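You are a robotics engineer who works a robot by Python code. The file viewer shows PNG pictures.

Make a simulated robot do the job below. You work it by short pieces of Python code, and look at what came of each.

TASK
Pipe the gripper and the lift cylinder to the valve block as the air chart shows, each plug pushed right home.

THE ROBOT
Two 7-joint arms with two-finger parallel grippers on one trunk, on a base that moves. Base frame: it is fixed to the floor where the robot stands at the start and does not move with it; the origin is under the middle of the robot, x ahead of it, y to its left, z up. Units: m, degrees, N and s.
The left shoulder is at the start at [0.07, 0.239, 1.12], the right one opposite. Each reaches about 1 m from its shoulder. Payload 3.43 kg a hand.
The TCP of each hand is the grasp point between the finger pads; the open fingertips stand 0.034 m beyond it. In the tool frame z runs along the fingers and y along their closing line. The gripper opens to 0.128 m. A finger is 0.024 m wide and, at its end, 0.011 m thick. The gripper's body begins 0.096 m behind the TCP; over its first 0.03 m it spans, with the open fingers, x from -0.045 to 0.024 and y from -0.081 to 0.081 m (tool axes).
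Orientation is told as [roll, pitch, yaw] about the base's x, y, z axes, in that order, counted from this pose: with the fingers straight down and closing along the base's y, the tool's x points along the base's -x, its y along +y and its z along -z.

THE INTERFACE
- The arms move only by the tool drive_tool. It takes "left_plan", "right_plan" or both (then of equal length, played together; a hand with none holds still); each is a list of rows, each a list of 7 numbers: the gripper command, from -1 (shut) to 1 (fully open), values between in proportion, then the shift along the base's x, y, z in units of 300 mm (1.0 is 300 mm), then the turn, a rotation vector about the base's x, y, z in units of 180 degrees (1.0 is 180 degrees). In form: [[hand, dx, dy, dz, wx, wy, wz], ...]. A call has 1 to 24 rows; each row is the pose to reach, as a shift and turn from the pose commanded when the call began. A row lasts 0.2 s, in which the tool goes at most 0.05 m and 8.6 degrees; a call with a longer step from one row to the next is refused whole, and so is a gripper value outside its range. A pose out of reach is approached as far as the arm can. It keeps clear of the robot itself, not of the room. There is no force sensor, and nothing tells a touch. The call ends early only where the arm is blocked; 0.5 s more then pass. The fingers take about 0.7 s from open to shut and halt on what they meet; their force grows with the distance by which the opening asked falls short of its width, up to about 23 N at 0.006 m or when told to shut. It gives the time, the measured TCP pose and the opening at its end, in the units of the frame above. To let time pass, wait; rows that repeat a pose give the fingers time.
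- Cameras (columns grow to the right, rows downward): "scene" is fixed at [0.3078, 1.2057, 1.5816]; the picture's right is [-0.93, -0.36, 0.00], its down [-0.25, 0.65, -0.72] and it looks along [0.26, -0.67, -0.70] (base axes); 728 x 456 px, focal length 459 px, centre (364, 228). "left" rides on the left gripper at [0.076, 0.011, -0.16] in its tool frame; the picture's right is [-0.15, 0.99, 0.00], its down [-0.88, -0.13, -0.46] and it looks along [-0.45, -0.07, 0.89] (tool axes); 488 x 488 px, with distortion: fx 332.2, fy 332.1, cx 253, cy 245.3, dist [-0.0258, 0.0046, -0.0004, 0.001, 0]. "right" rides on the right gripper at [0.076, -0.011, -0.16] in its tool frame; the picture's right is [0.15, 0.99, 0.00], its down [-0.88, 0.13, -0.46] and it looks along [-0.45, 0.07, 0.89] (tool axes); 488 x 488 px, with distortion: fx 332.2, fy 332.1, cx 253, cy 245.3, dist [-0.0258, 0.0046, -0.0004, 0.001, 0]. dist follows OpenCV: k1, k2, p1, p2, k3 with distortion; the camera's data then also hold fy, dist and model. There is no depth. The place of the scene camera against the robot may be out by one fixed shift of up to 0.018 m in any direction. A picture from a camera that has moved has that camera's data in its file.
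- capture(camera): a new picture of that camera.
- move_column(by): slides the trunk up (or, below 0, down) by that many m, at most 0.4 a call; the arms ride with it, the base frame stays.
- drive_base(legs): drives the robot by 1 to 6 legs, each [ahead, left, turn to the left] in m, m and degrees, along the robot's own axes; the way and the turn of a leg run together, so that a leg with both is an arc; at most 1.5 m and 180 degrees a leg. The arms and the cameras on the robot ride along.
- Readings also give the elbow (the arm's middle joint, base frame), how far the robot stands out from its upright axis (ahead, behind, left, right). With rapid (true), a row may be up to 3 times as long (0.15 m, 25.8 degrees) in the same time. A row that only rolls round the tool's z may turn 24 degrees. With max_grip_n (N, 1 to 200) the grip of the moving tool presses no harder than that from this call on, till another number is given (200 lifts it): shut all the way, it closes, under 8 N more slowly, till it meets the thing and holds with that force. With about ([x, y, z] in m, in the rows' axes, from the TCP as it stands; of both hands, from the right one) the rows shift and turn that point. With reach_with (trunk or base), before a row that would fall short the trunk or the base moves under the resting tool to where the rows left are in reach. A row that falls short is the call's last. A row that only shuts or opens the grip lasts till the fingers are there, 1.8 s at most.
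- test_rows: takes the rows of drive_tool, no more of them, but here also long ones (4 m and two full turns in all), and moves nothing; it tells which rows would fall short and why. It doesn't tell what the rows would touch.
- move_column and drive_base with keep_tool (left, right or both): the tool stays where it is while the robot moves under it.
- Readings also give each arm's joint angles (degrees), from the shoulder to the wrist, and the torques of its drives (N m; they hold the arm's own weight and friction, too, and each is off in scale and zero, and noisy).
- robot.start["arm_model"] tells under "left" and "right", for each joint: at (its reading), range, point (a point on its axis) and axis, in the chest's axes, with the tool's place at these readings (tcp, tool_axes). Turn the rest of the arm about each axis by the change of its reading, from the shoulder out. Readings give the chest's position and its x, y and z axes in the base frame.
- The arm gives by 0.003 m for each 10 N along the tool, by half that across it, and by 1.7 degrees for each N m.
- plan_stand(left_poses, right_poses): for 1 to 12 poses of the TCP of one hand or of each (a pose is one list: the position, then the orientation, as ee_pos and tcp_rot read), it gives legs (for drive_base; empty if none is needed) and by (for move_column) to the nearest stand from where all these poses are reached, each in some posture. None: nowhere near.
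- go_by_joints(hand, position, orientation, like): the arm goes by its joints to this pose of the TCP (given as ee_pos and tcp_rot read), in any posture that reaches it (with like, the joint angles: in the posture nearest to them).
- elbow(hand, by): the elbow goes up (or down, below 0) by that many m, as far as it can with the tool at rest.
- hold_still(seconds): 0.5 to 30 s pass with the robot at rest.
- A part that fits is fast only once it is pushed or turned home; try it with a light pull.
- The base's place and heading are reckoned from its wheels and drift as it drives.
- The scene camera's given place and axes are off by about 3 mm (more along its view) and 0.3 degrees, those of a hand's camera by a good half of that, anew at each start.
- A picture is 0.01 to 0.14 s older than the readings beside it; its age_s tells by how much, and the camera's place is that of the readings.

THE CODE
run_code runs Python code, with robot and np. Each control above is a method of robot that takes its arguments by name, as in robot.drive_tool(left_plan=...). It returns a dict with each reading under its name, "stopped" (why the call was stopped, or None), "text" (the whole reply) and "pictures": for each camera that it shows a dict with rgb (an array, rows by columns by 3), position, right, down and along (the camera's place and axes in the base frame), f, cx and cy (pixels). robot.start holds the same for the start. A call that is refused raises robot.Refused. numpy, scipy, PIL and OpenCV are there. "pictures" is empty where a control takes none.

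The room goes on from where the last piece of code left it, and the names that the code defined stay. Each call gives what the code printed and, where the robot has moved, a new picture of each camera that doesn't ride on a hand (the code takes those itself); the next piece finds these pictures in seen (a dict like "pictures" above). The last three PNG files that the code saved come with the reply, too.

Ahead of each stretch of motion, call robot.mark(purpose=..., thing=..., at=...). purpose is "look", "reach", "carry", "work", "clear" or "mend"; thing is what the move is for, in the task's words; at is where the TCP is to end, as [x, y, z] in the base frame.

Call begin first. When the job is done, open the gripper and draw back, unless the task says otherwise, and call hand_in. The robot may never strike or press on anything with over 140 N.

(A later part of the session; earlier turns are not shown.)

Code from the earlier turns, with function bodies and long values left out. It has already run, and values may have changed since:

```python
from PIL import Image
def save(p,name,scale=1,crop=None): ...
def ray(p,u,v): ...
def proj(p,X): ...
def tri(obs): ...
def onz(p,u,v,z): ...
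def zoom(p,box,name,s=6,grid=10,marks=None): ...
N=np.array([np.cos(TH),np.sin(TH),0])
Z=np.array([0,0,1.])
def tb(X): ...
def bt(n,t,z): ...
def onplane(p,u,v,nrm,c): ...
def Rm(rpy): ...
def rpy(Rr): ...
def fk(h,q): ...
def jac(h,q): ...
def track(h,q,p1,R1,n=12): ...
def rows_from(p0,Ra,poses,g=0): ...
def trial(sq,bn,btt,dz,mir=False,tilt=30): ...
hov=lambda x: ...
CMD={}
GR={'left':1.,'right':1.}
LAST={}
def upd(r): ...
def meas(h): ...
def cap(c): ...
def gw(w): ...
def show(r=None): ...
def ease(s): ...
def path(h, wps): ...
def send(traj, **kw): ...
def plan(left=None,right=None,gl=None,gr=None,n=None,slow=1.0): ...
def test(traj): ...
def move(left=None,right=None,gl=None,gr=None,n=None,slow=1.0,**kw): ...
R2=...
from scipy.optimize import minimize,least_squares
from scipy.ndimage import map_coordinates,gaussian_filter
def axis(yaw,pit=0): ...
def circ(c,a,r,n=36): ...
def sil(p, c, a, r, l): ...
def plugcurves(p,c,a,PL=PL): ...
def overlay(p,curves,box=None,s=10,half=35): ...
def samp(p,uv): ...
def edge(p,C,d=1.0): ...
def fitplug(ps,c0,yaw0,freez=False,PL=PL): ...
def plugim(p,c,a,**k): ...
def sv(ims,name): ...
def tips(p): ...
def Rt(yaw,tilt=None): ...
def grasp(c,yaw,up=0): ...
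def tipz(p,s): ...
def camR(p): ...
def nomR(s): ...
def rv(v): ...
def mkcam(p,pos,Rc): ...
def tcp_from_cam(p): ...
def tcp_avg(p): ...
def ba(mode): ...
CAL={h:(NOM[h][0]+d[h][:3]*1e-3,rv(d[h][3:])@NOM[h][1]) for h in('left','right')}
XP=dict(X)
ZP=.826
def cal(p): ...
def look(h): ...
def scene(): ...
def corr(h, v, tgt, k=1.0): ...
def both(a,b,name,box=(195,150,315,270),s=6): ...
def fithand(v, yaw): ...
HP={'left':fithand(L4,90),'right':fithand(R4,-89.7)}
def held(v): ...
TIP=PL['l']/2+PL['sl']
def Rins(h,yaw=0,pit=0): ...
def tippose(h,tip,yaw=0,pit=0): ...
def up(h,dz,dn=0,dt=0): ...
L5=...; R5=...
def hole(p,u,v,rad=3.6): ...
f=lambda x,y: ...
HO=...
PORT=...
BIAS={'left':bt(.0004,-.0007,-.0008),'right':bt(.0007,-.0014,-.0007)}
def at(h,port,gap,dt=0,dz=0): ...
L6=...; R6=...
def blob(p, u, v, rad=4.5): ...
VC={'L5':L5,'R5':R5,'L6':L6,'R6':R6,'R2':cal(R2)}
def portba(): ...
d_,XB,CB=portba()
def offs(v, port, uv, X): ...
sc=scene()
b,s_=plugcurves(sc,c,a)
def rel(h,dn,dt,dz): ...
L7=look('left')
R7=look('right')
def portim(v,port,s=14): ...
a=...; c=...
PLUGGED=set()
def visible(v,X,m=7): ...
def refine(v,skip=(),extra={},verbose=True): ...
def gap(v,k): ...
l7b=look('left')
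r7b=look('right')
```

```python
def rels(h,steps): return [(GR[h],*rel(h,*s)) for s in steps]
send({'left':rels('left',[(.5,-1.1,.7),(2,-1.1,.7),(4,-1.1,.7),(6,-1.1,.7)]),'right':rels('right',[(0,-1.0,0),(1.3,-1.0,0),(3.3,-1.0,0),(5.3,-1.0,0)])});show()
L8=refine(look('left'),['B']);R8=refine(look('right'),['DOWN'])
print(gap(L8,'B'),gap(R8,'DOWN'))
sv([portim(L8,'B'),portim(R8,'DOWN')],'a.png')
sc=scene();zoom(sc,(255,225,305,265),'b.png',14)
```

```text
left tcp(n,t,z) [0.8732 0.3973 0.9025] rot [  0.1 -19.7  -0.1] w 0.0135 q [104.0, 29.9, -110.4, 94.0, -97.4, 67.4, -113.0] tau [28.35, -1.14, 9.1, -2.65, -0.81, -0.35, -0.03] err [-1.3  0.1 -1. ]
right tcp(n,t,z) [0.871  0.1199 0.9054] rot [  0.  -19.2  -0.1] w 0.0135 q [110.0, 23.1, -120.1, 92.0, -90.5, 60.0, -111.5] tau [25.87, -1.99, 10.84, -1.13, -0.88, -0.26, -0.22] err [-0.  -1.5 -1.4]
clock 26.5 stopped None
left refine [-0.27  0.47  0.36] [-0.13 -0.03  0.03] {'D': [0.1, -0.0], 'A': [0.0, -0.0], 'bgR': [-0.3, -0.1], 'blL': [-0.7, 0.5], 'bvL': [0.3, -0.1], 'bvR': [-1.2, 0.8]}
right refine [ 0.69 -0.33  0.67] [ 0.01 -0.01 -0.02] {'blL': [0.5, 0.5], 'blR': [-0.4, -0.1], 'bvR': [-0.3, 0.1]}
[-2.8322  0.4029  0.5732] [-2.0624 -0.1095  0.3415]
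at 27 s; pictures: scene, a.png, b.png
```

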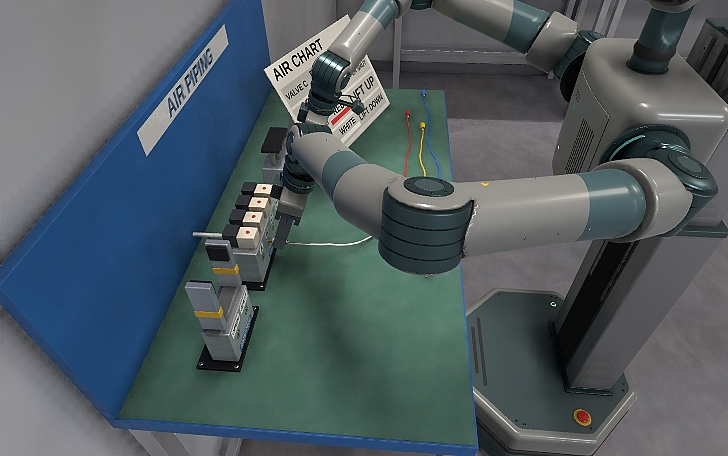

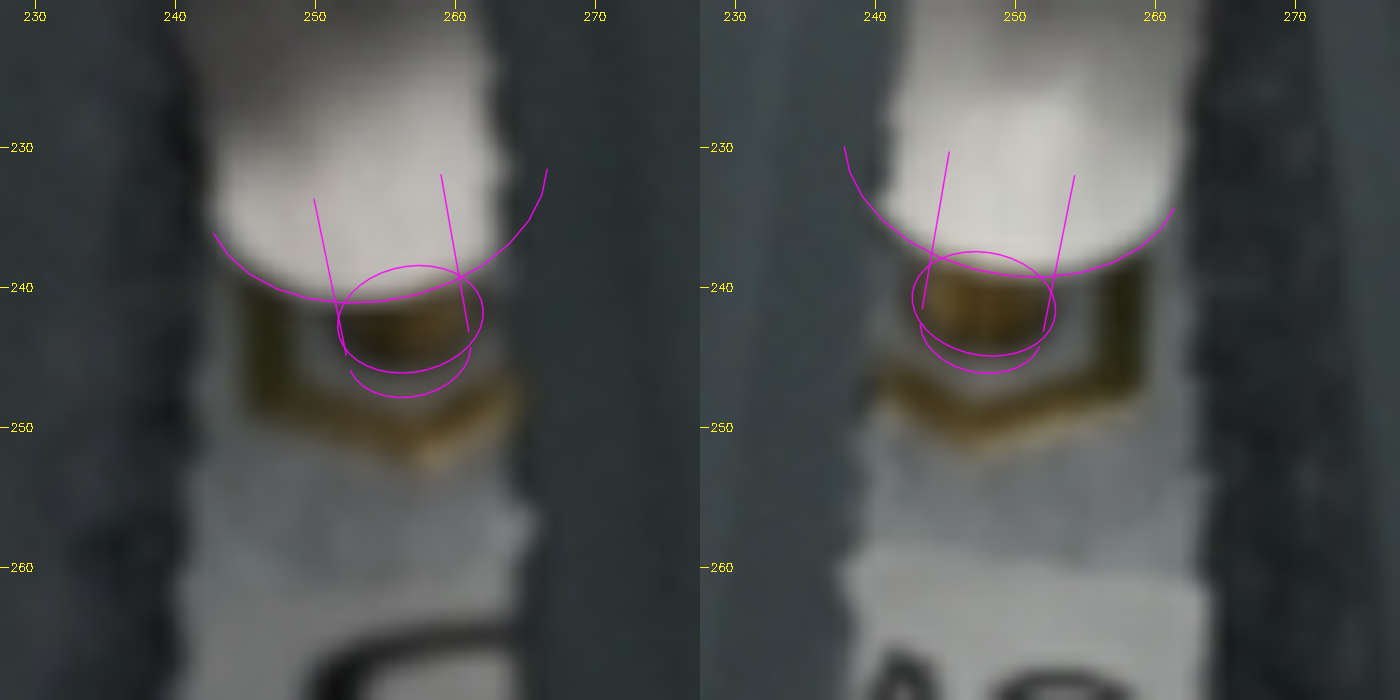

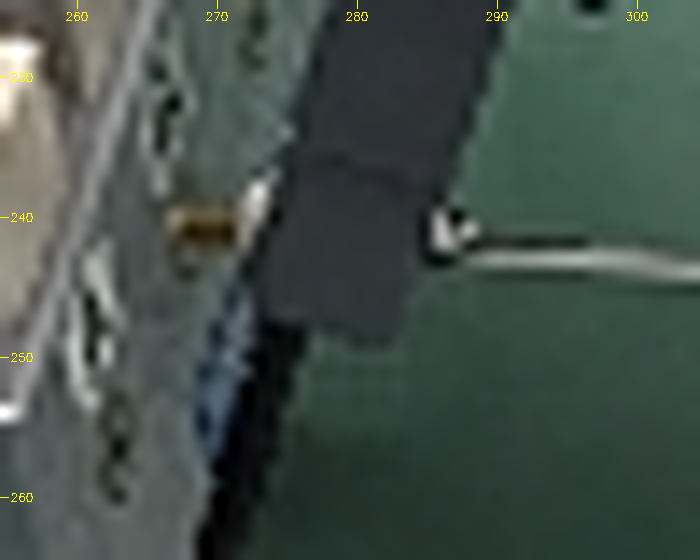

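```python
TAU0={'left':np.array([26.1,-1.3,9.1,-2.45,-0.28,-0.28,-0.06]),'right':np.array([24.2,-2.1,10.3,0.1,-0.39,-0.2,-0.2])}
def force(h):
    # rough push along the bench's n axis, from the drive torques
    q=np.array(LAST[h+'_joint angles']);J=jac(h,q);dt=np.array(LAST[h+'_joint torques'])-TAU0[h]
    J3=J[:3]+np.cross(J[3:].T,fk(h,q)[1]@np.array([-.012,0,.037])).T
    W=1/np.array([1,1,.7,.7,.2,.2,.2]);F=np.linalg.lstsq(J3.T*W[:,None],dt*W,rcond=None)[0];return np.round(F,1)
print(force('left'),force('right'))
send({'left':rels('left',[(3,0,0),(6,0,0),(9,0,0),(11,0,0),(12,0,0)]),'right':rels('right',[(3,0,0),(6,0,0),(9,0,0),(11.5,0,0),(12.5,0,0)])});show()
print(force('left'),force('right'))
L9=refine(look('left'),['B']);R9=refine(look('right'),['DOWN'])
print(gap(L9,'B'),gap(R9,'DOWN'))
def portim(v,port,s=11):
    c,a=held(v);b,st_=plugcurves(v,c,a)
    return overlay(v,b[2:]+[circ(PORT[port],N,.0035)],(222,185,284,265),s)
sv([portim(L9,'B'),portim(R9,'DOWN')],'a.png')
sc=scene();zoom(sc,(255,225,305,265),'b.png',14)
```

```text
[1.2 0.6 1.8] [ 1.5 -0.5  1.9]
left tcp(n,t,z) [0.8805 0.3975 0.904 ] rot [  0.1 -18.8   0. ] w 0.0135 q [103.4, 29.0, -110.1, 91.1, -96.0, 67.7, -115.3] tau [30.43, -1.95, 11.24, -5.75, -2.84, -2.11, -0.14] err [-6.   0.3  0.5]
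right tcp(n,t,z) [0.8788 0.1205 0.9051] rot [ -0.3 -18.5  -0.2] w 0.0135 q [109.2, 22.2, -119.6, 89.0, -88.9, 60.8, -114.0] tau [27.41, -2.37, 12.63, -3.87, -2.56, -1.75, -0.39] err [-4.7 -0.9 -1.7]
clock 27.8 stopped None
[12.  -1.9  1.5] [10.6  1.9  1.6]
left refine [-0.76 -0.02  0.21] [-0.06 -0.01 -0.04] {'D': [0.1, -0.1], 'A': [0.0, 0.0], 'bgR': [-0.2, -0.1], 'blL': [-1.0, 0.3], 'bvL': [0.4, 0.0], 'bvR': [-1.2, 0.6]}
right refine [-0.43  0.28  0.08] [ 0.01 -0.   -0.01] {'UP': [0.0, -0.1], 'blL': [0.3, 0.6], 'blR': [-0.7, -0.1], 'bvR': [-0.1, 0.3]}
[-8.5047  0.3927  0.5833] [-9.0773 -0.2987  1.1387]
at 28 s; pictures: scene, a.png, b.png
```

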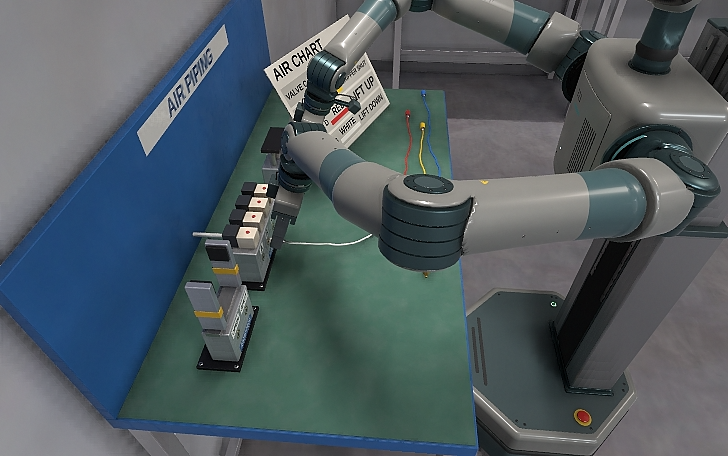

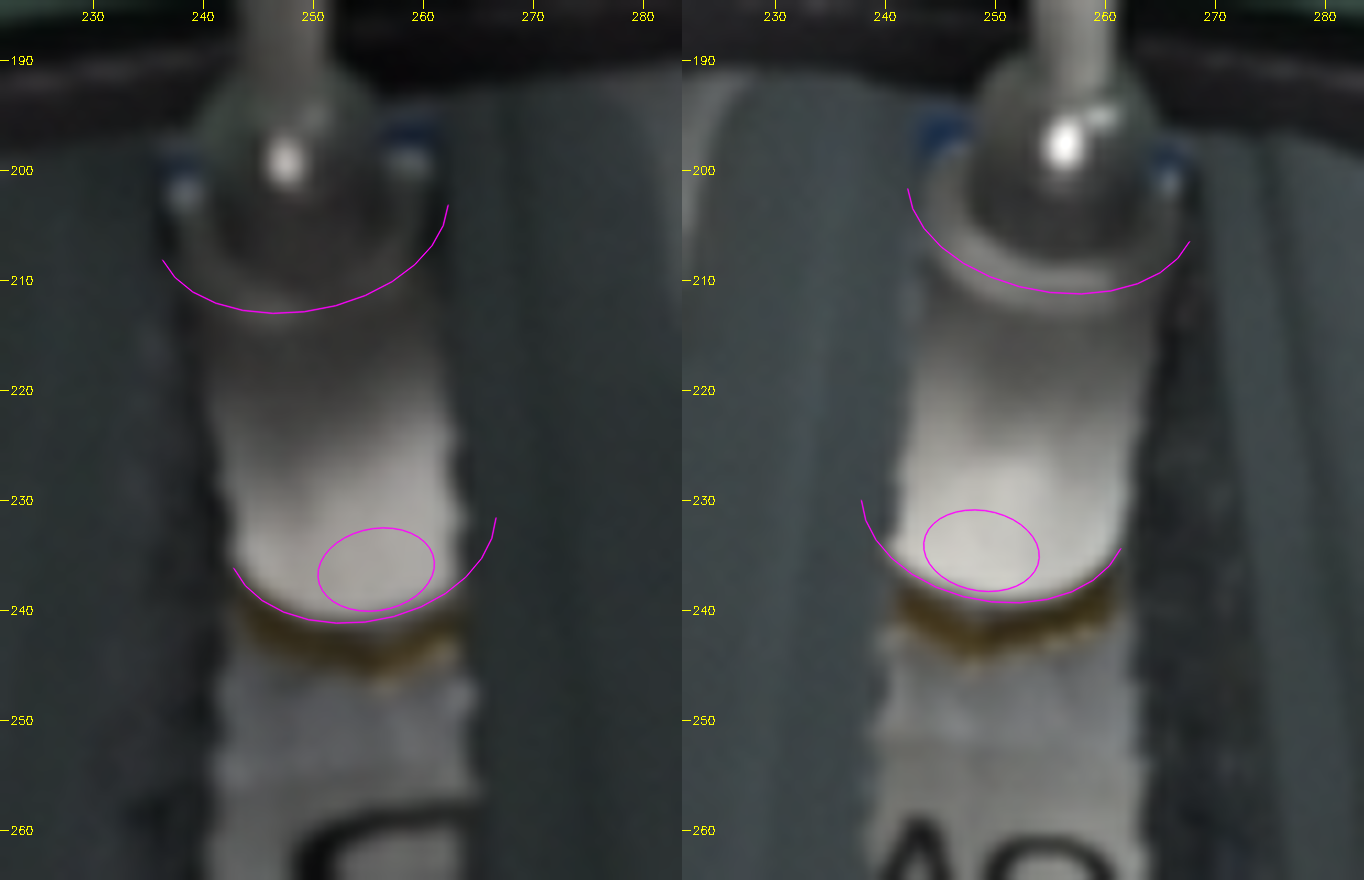

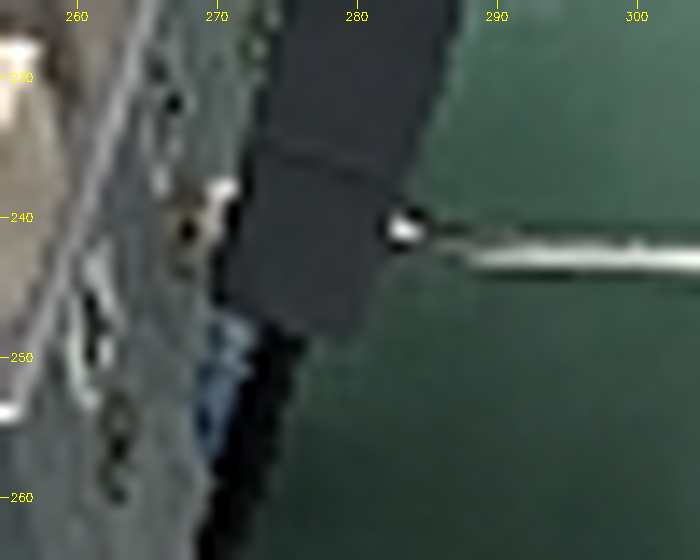

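```python
send({'left':rels('left',[(2,0,0),(4,0,0),(5.5,0,0)]),'right':rels('right',[(2,0,0),(4,0,0),(5.5,0,0)])});show()
print(force('left'),force('right'))
L10=refine(look('left'),['B']);R10=refine(look('right'),['DOWN'])
print(gap(L10,'B'),gap(R10,'DOWN'))
sv([portim(L10,'B'),portim(R10,'DOWN')],'a.png')
sc=scene();zoom(sc,(255,225,305,265),'b.png',14)
```

```text
left tcp(n,t,z) [0.8836 0.3973 0.9037] rot [  0.2 -18.7  -0.2] w 0.0135 q [103.1, 28.6, -109.9, 89.7, -95.4, 67.8, -116.4] tau [32.21, -1.28, 11.82, -8.73, -4.15, -2.66, 0.0] err [-8.4  0.1  0.2]
right tcp(n,t,z) [0.8823 0.1189 0.9053] rot [ -0.1 -18.4  -0.1] w 0.0135 q [108.7, 22.0, -119.3, 87.7, -88.4, 60.9, -115.3] tau [28.26, -1.49, 13.07, -5.05, -3.25, -1.93, -0.38] err [-6.7 -2.5 -1.5]
clock 28.8 stopped None
[18.1 -1.   2. ] [13.3  1.2  2.3]
left refine [-0.19  0.27 -0.09] [-0.09 -0.01  0.03] {'D': [0.2, -0.0], 'C': [-0.0, 0.0], 'A': [-0.0, -0.0], 'bgR': [-0.1, -0.3], 'blL': [-0.7, 0.4], 'bvL': [0.3, -0.1], 'bvR': [-1.2, 0.5]}
right refine [0.1  0.16 0.01] [ 0.01 -0.02 -0.02] {'UP': [0.0, -0.1], 'blL': [0.1, 0.6], 'blR': [-0.4, 0.1], 'bvR': [-0.3, 0.4]}
[-12.3948   0.3066   0.6427] [-12.7192  -0.0607   0.8887]
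at 29 s; pictures: scene, a.png, b.png
```

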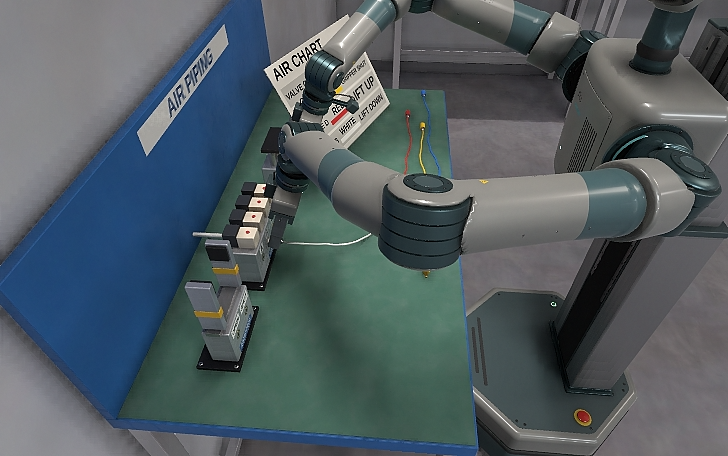

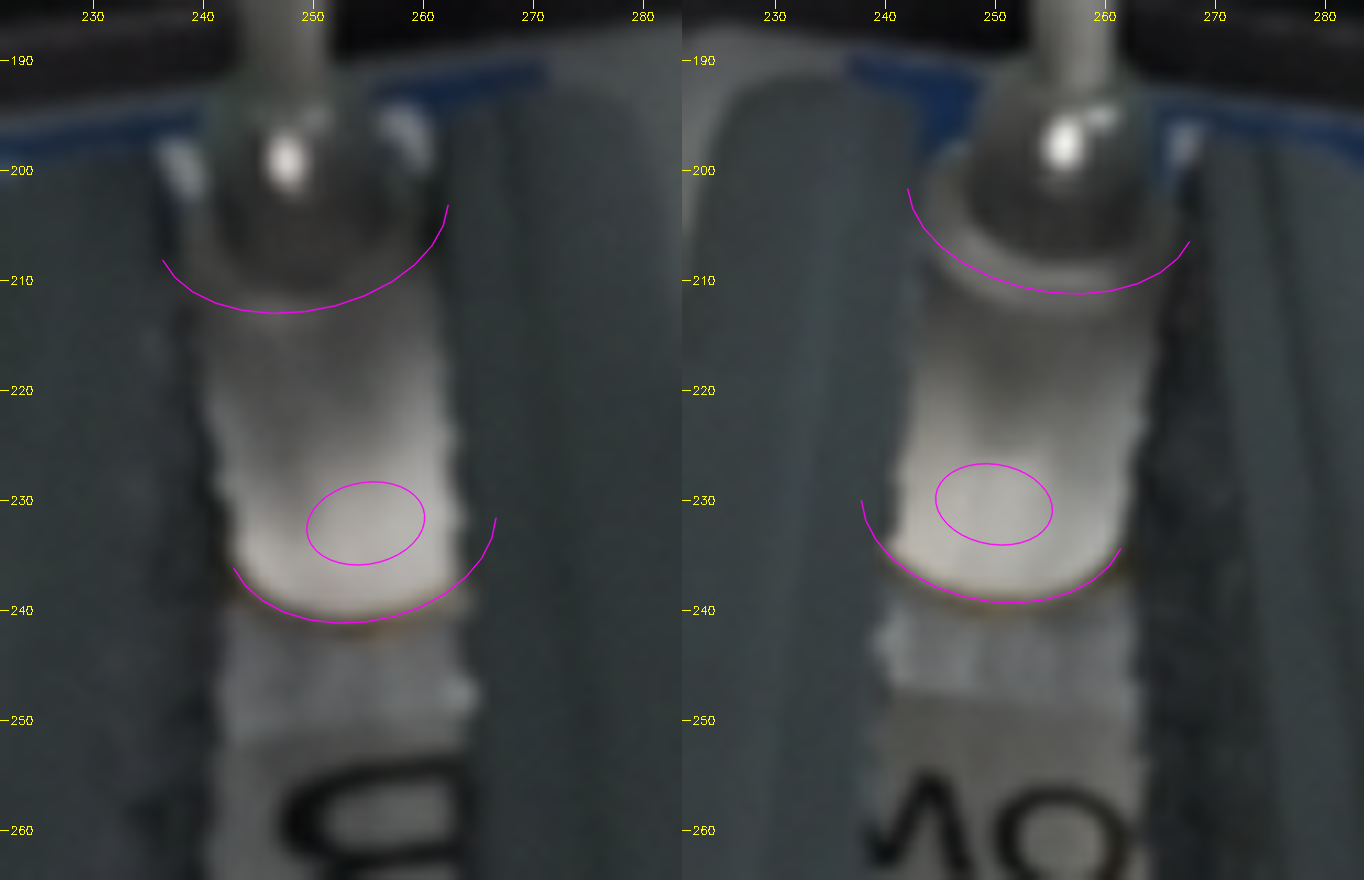

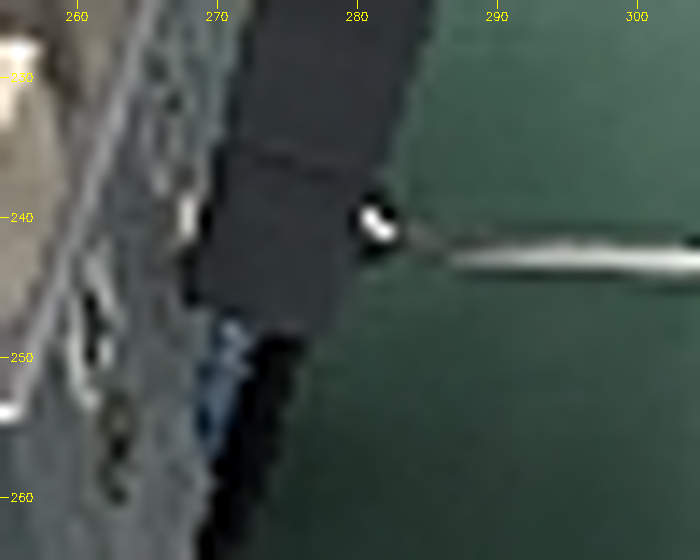

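```python
send({'left':rels('left',[(1.5,0,0)]),'right':rels('right',[(3,0,0)])});show()
print(force('left'),force('right'))
L11=refine(look('left'),['B'],verbose=False);R11=refine(look('right'),['DOWN'],verbose=False)
print(gap(L11,'B'),gap(R11,'DOWN'))
sv([portim(L11,'B'),portim(R11,'DOWN')],'a.png')
```

```text
left tcp(n,t,z) [0.8837 0.3973 0.9037] rot [  0.3 -18.5  -0.1] w 0.0135 q [103.0, 28.4, -109.9, 89.3, -95.1, 67.9, -116.8] tau [33.1, -0.89, 12.35, -8.9, -4.67, -3.14, 0.0] err [-9.8  0.1  0.2]
right tcp(n,t,z) [0.8825 0.1189 0.9054] rot [ -0.3 -18.    0. ] w 0.0135 q [108.6, 21.8, -119.2, 87.1, -88.0, 61.1, -115.8] tau [30.2, -1.35, 13.77, -6.02, -4.16, -2.42, -0.31] err [-9.5 -2.5 -1.4]
clock 29.2 stopped None
[20.5 -1.5  2.4] [16.9  1.3  3.8]
[-12.4421   0.2992   0.6941] [-12.4403   0.1171   0.5665]
at 29 s; pictures: scene, a.png
```

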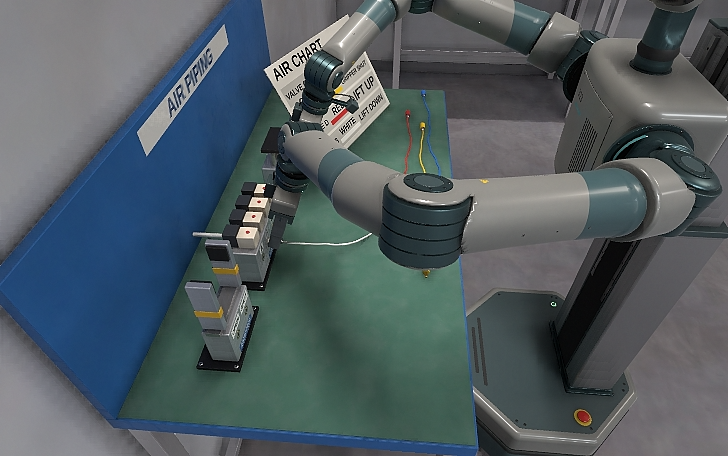

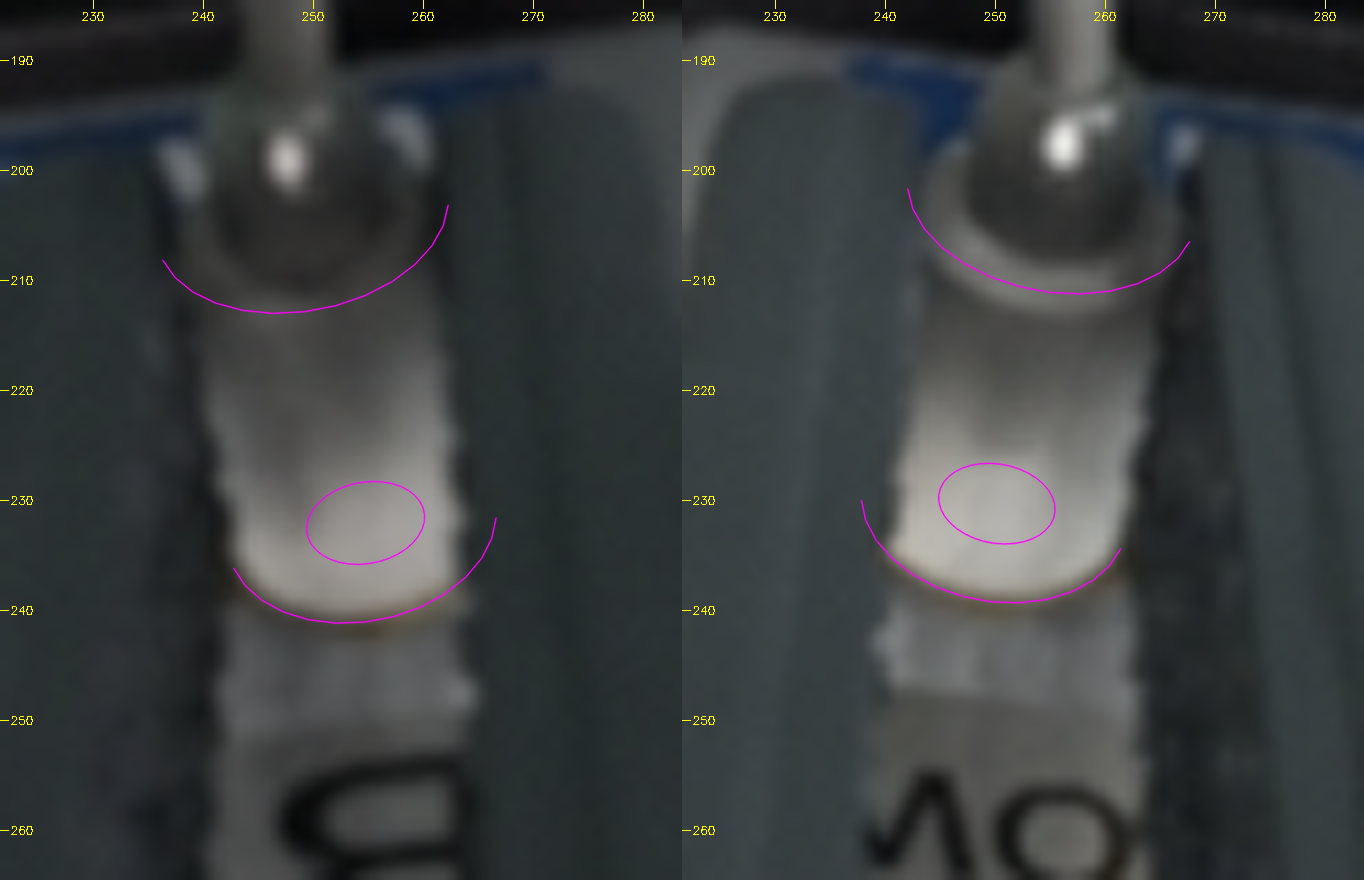

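```python
robot.mark(purpose='work',thing='light pull on the white tube plugs',at=list(meas('left')[0]))
send({'left':rels('left',[(-5,0,0),(-10,0,0),(-12.5,0,0)]),'right':rels('right',[(-5,0,0),(-10,0,0),(-13,0,0)])});show()
print(force('left'),force('right'))
L12=refine(look('left'),['B'],verbose=False);R12=refine(look('right'),['DOWN'],verbose=False)
print(gap(L12,'B'),gap(R12,'DOWN'))
sv([portim(L12,'B'),portim(R12,'DOWN')],'a.png')
```

```text
left tcp(n,t,z) [0.884  0.3972 0.9025] rot [  0.1 -19.7   0. ] w 0.0135 q [103.5, 29.4, -110.0, 92.1, -97.2, 67.4, -114.3] tau [27.81, -0.92, 8.54, -2.64, -0.47, -0.46, -0.05] err [ 3. -0. -1.]
right tcp(n,t,z) [0.882  0.1195 0.9057] rot [ -0.1 -19.5  -0.1] w 0.0135 q [109.4, 22.7, -119.6, 90.1, -90.4, 60.2, -112.8] tau [25.45, -1.63, 11.18, 0.41, -0.12, -0.12, -0.25] err [ 3.  -1.9 -1.1]
clock 30.0 stopped None
[0.8 0.1 0.6] [-2.2 -0.   2.7]
[-12.6534   0.3055   0.7077] [-12.5782   0.1231   0.5308]
at 30 s; pictures: scene, a.png
```

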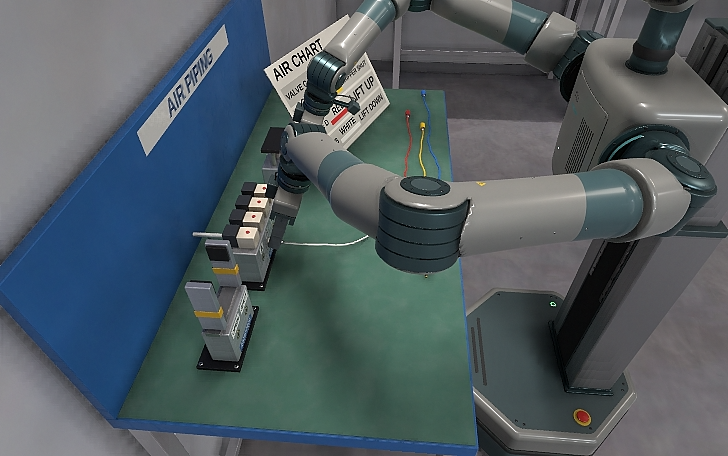

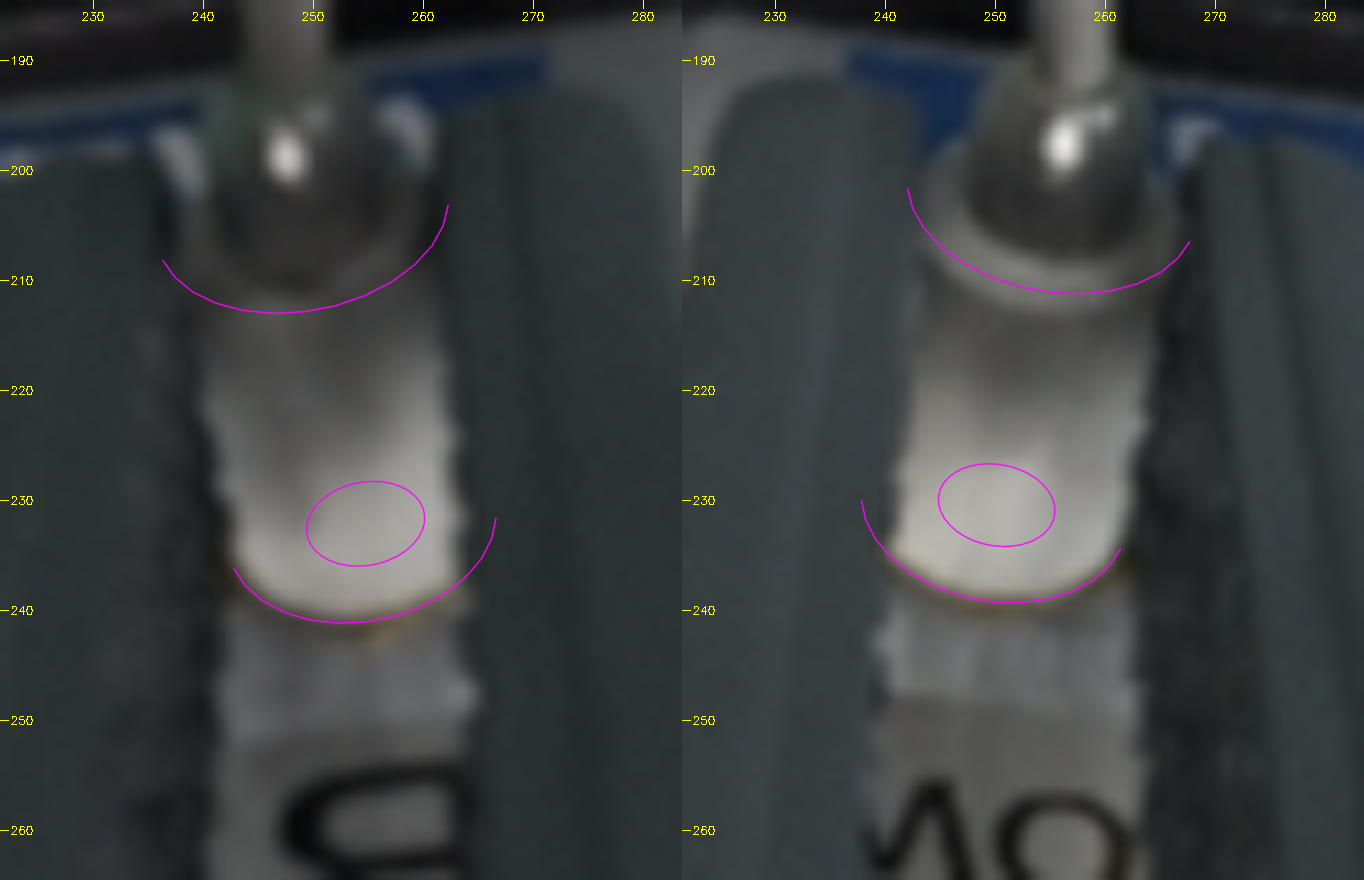

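```python
send({'left':rels('left',[(-3.3,0,0)]),'right':rels('right',[(-2.5,0,0)])});show()
print(force('left'),force('right'))
L13=refine(look('left'),['B'],verbose=False);R13=refine(look('right'),['DOWN'],verbose=False)
print(gap(L13,'B'),gap(R13,'DOWN'))
sv([portim(L13,'B'),portim(R13,'DOWN')],'a.png')
```

```text
left tcp(n,t,z) [0.8836 0.3972 0.9021] rot [ -0.1 -20.4   0. ] w 0.0135 q [103.8, 29.8, -110.1, 93.3, -98.2, 67.2, -113.2] tau [25.71, -1.9, 7.72, 0.97, 1.78, 0.49, -0.07] err [ 5.9 -0.  -1.4]
right tcp(n,t,z) [0.8818 0.1195 0.9055] rot [  0.  -19.8  -0.1] w 0.0135 q [109.7, 23.0, -119.7, 91.0, -91.1, 60.0, -112.0] tau [24.62, -1.99, 10.06, 1.65, 0.76, 0.42, -0.29] err [ 5.3 -1.9 -1.3]
clock 30.5 stopped None
[-9.8 -0.3  1.1] [-6.3 -0.7  2.2]
[-12.574    0.2898   0.6547] [-12.7313   0.0521   0.6871]
at 31 s; pictures: scene, a.png
```

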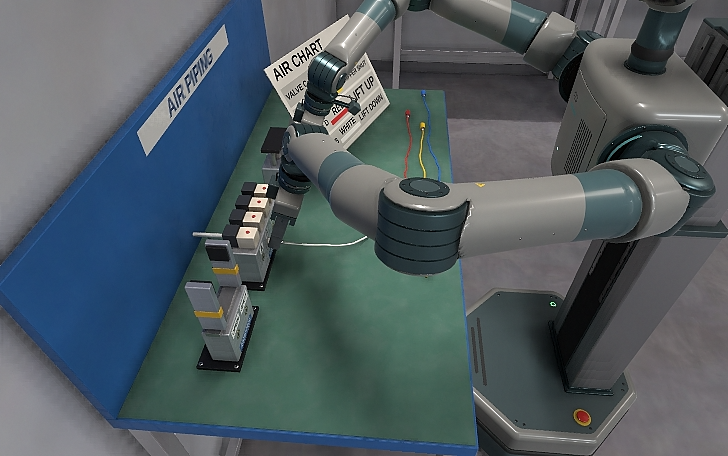

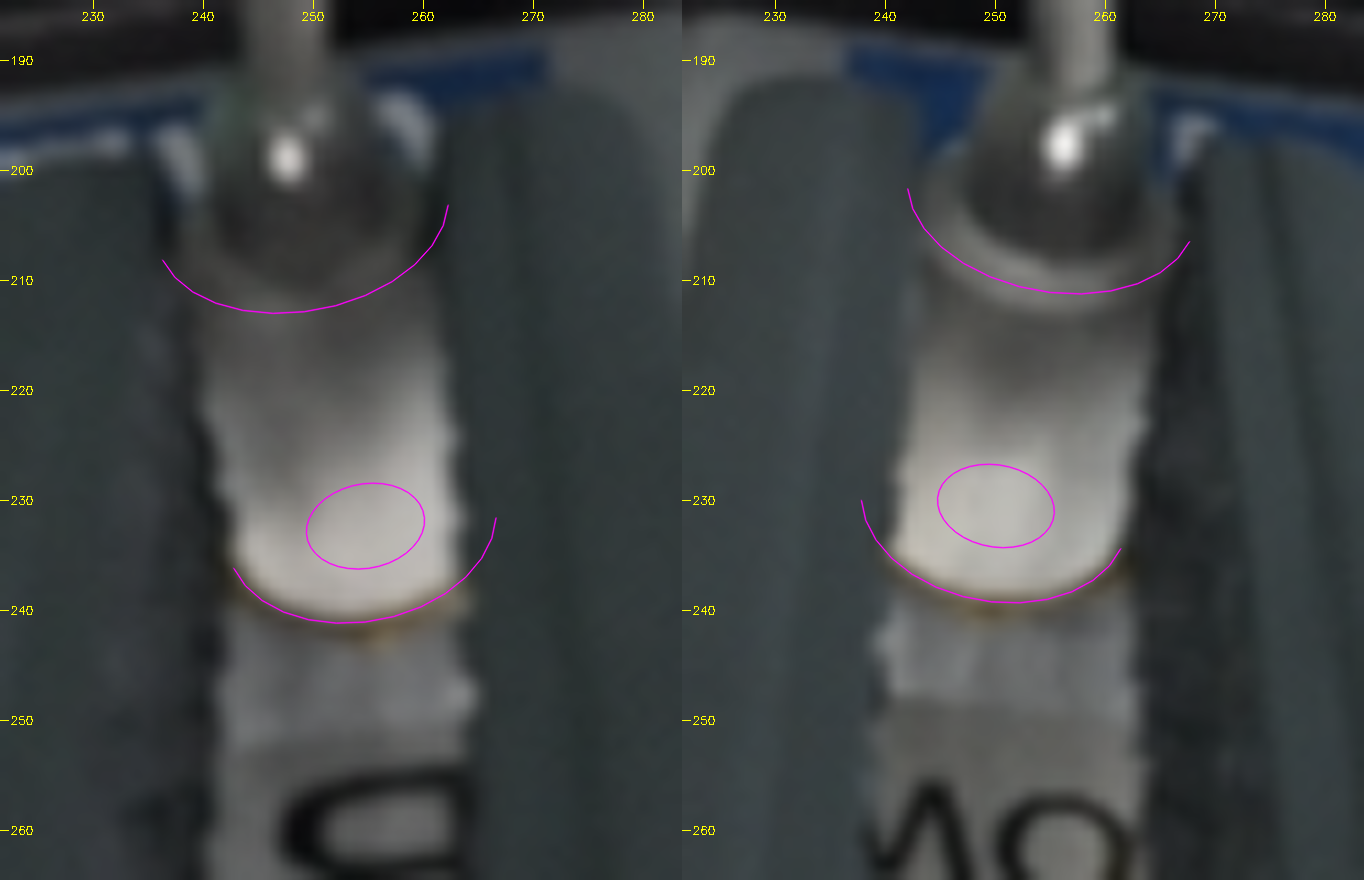

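```python
PLUGGED|={'B','DOWN'}
def shift(tg,h): return tg[0]-BIAS[h],tg[1]
BIAS={'left':bt(.0003,-.0003,-.0003),'right':bt(.001,-.0015,-.0008)}
G0=gw(.034)
robot.mark(purpose='clear',thing='white tube plugs',at=list(up('left',.06,-.025)[0]))
send({h:[(G0,*CMD[h])] for h in('left','right')})
gl_=shift(grasp(XP['red1'],90,.03),'left');gr_=shift(grasp(XP['red2'],-90,.03),'right')
wl=[up('left',.055,-.02),(gl_[0]+bt(.04,0,.05),Rt(75)),gl_];wr=[up('right',.055,-.03),(gr_[0]+bt(.02,.04,.05),Rt(-78)),gr_]
tr=plan(left=wl,right=wr);t_=test(tr);print(t_,len(tr['left']))
if 'every row' in t_:
    robot.mark(purpose='reach',thing='red tube, both plugs',at=list(gl_[0]))
    send(tr);show()
    La=look('left');Ra=look('right')
    c1,y1,e=fitplug([La],bt(.605,.3375,ZP),90);print(tb(c1),y1,e)
    c2,y2,e=fitplug([Ra],bt(.6116,-.2354,ZP),-90);print(tb(c2),y2,e)
    sv([plugim(La,c1,axis(y1)),plugim(Ra,c2,axis(y2))],'a.png')
    Image.fromarray(np.hstack([La['rgb'],Ra['rgb']])).resize((1464,732),Image.LANCZOS).save('c.png')
```

```text
every row is in reach 16
left tcp(n,t,z) [0.6047 0.3222 0.8846] rot [  0.  -20.1  90. ] w 0.0338 q [108.7, 13.4, -112.7, 119.4, -78.4, 85.4, 10.3] tau [22.25, 1.22, 7.5, -1.98, 0.16, 0.25, -0.03] err [ 0.1 -1.7 -1.1]
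right tcp(n,t,z) [ 0.6108 -0.2219  0.8834] rot [ -0.3 -19.7 -90.1] w 0.0336 q [115.8, 68.6, -123.4, 125.3, -99.3, 93.4, -35.6] tau [12.71, -8.43, 10.04, 2.1, -0.26, 0.22, -0.21] err [ 0.2 -1.9 -3. ]
clock 36.0 stopped None
[0.6057 0.3376 0.826 ] 89.54207845017339 284.7791998407971
[ 0.6123 -0.2379  0.826 ] -89.64075089042018 198.94843635799444
at 36 s; pictures: scene, a.png, c.png
```

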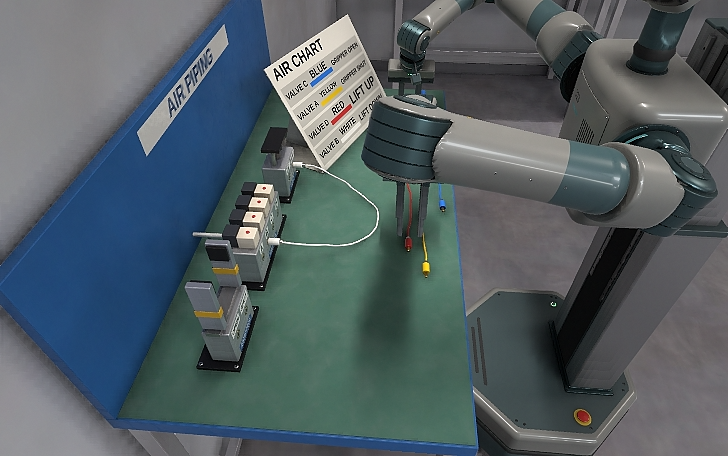

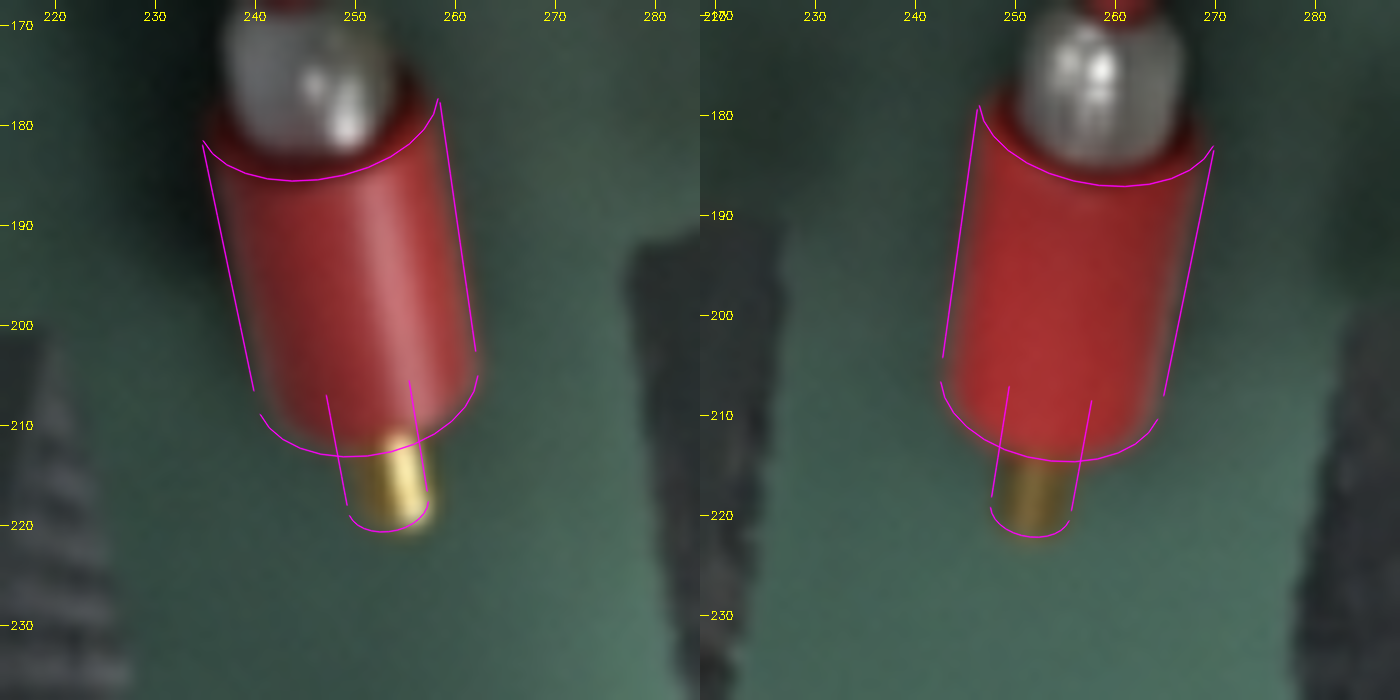

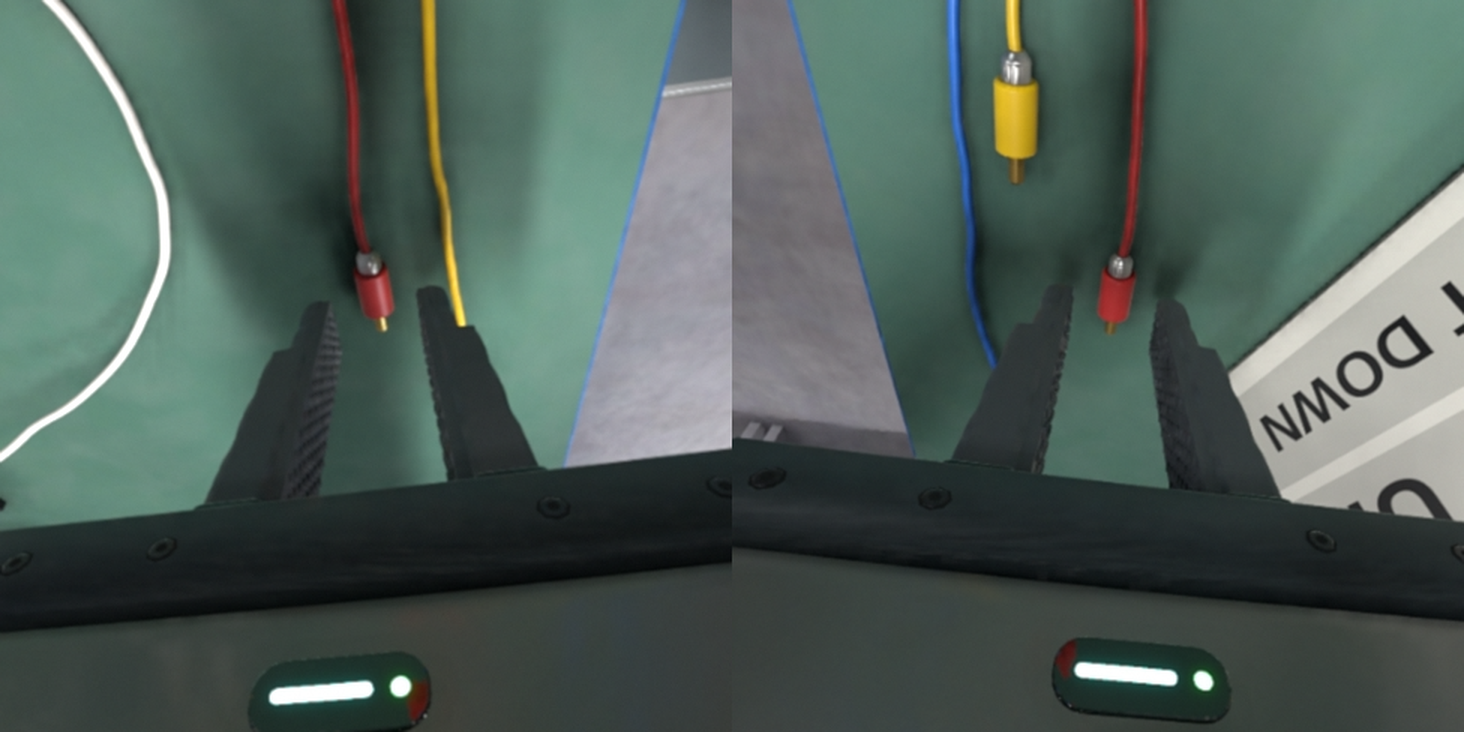

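```python
ZP=.8266
def pick(name,vl,vr,c1,c2):
    global HP
    c1,y1,e=fitplug([vl],bt(*tb(c1)[:2],ZP),90);c2,y2,e=fitplug([vr],bt(*tb(c2)[:2],ZP),-90)
    print(tb(c1),y1,tb(c2),y2)
    tg={}
    for h,v,c,y in(('left',vl,c1,y1),('right',vr,c2,y2)):
        p,Rr=grasp(c,y);err=v['tcp']-CMD[h][0];print(h,'err',tb(err)*1000)
        tg[h]=(p-.5*err-.5*BIAS[h]-.0006*Z,Rr)
    tr=plan(left=[tg['left']],right=[tg['right']],gl=gw(.03),gr=gw(.03),n=4)
    for h in tr: tr[h].append((-1,*tr[h][-1][1:]))
    robot.mark(purpose='reach',thing=name+' tube, both plugs',at=list(tg['left'][0]))
    send(tr);show()
    a=look('left');b=look('right')
    HP={'left':fithand(a,y1),'right':fithand(b,y2)};print(HP)
    print(tb(held(a)[0]),tb(held(b)[0]))
    sv([plugim(a,*held(a)),plugim(b,*held(b))],'a.png')
    return a,b
Lb,Rb=pick('red',La,Ra,c1,c2)
```

```text
[0.6084 0.3377 0.8266] 96.69725877102033 [ 0.6122 -0.2375  0.8266] -89.6209242617146
left err [ 0.0257 -2.2857 -1.1463]
right err [ 0.6197 -1.5765 -2.9667]
left tcp(n,t,z) [0.611  0.3266 0.8568] rot [ -0.1 -19.9  96.6] w 0.0136 q [105.9, 13.7, -114.6, 117.3, -79.8, 84.0, 14.9] tau [24.15, 0.29, 7.31, -1.47, 0.24, 0.3, -0.02] err [1.1 1.4 0.5]
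right tcp(n,t,z) [ 0.6125 -0.2243  0.8557] rot [ -0.1 -19.5 -89.7] w 0.0138 q [112.3, 68.6, -124.1, 124.9, -102.7, 90.5, -35.3] tau [13.7, -7.04, 9.83, 1.28, -0.25, 0.1, -0.28] err [ 1.2 -2.2 -1.8]
clock 37.6 stopped None
{'left': {'c': array([-0.0021, -0.0006,  0.0327]), 'a': array([-0.94  ,  0.    ,  0.3411]), 'fw': np.float64(0.01309984575291242)}, 'right': {'c': array([-0.0043, -0.0002,  0.0324]), 'a': array([-0.9424,  0.    ,  0.3345]), 'fw': np.float64(0.01489988815200977)}}
[0.6098 0.339  0.8266] [ 0.612  -0.239   0.8266]
at 38 s; pictures: scene, a.png
```

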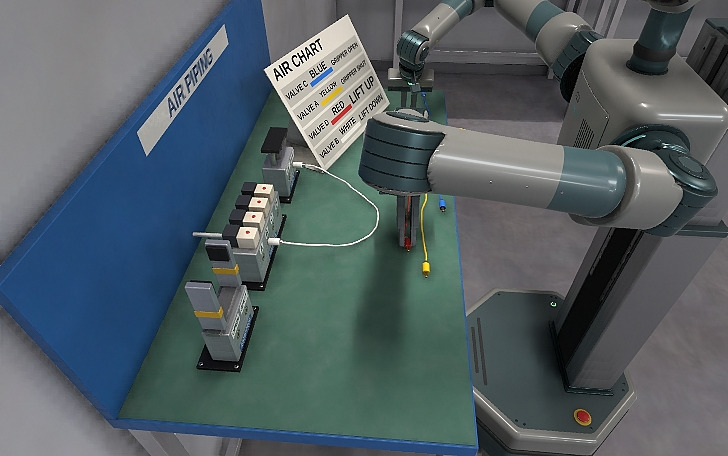

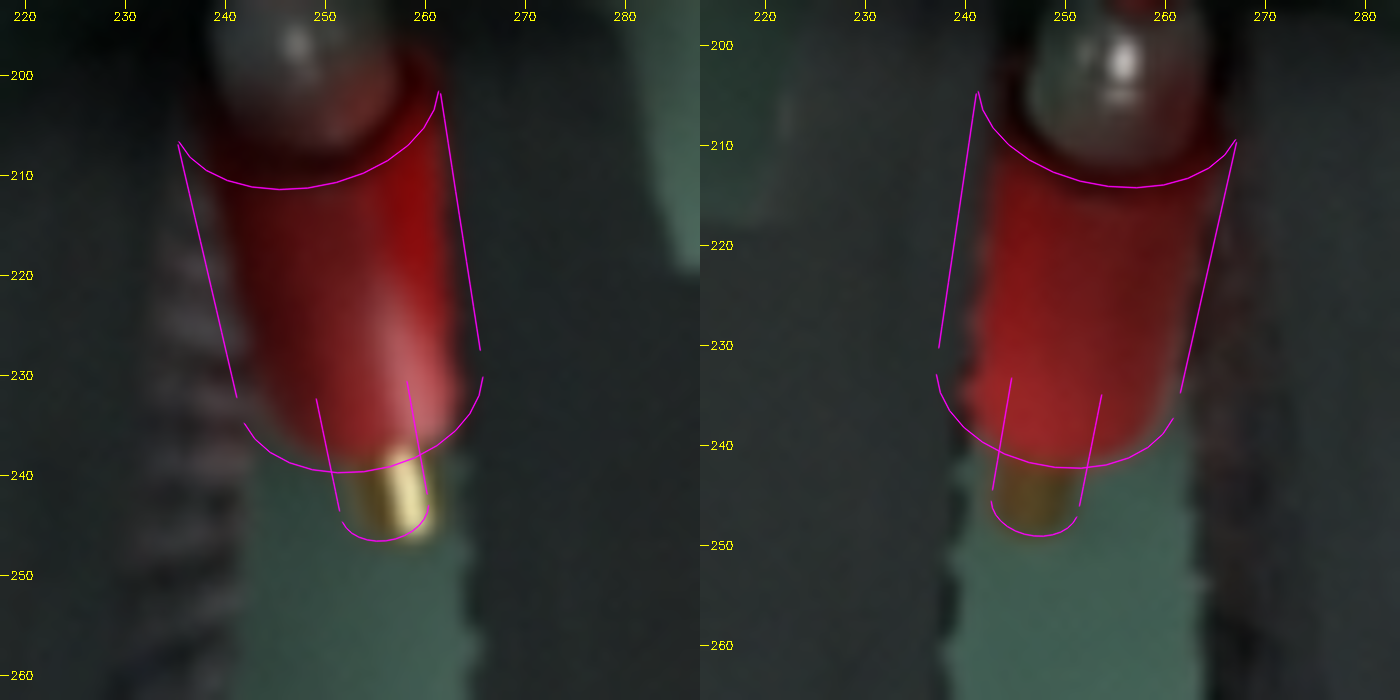

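```python
HP['left']['c'][1]=0.0;HP['right']['c'][1]=-.0001
BIAS={'left':bt(0,0,0),'right':bt(.0015,-.0018,-.0012)}
wl=[up('left',.06,.01,-.005),tippose('left',bt(.82,.372,.915))]
wr=[up('right',.06,.005,.02),at('right','UP',.06,-.012,.035),at('right','UP',.018,0,.003),at('right','UP',.0045)]
tr=plan(left=wl,right=wr,slow=1.05);t_=test(tr);print(t_,len(tr['left']))
print([np.round(tb(a[1]-b[1])[:2],2).tolist() for a,b in zip(tr['left'],tr['right'])])
if 'every row' in t_:
    robot.mark(purpose='carry',thing='red tube, plug to lift UP',at=list(wr[-1][0]))
    send(tr);show()
    Rc=refine(look('right'),['UP']);Lc=refine(look('left'));print(gap(Rc,'UP'))
    sv([portim(Rc,'UP'),portim(Lc,'D')],'a.png')
    Image.fromarray(np.hstack([Lc['rgb'],Rc['rgb']])).resize((1464,732),Image.LANCZOS).save('c.png')
```

```text
every row is in reach 19
[[-0.0, 0.54], [0.0, 0.53], [0.0, 0.52], [0.0, 0.5], [-0.0, 0.48], [-0.01, 0.45], [-0.01, 0.43], [-0.01, 0.4], [-0.02, 0.38], [-0.02, 0.35], [-0.03, 0.32], [-0.03, 0.3], [-0.03, 0.27], [-0.04, 0.25], [-0.04, 0.23], [-0.04, 0.21], [-0.06, 0.2], [-0.07, 0.2], [-0.08, 0.2]]
left tcp(n,t,z) [0.783  0.3726 0.9443] rot [  0.2 -19.8   0.2] w 0.0138 q [110.5, 31.9, -109.3, 111.5, -96.9, 72.6, -98.7] tau [23.74, -1.42, 8.79, -2.96, -0.3, -0.08, 0.05] err [ 0.1  0.6 -0.8]
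right tcp(n,t,z) [0.8629 0.1687 0.9043] rot [  0.  -19.4  -0.3] w 0.0137 q [103.2, 20.8, -108.3, 91.5, -97.0, 69.5, -107.4] tau [24.45, -1.1, 11.06, 0.47, -0.36, -0.2, -0.33] err [ 0.1 -3.  -0.1]
clock 42.6 stopped None
right refine [-0.1  -0.1  -0.01] [-0.02 -0.01  0.01] {'D': [-0.0, -0.0], 'blR': [-0.2, 0.2], 'bvR': [0.4, 0.2]}
left refine [ 0.21  0.49 -0.45] [-0.03  0.    0.09] {'A': [-0.0, -0.1], 'UP': [0.1, 0.0], 'bgR': [-0.2, -0.1], 'blL': [-1.0, 0.3], 'bvL': [0.6, 0.2], 'bvR': [-1.1, 0.4]}
[ 5.4576  1.0083 -0.73  ]
at 43 s; pictures: scene, a.png, c.png
```

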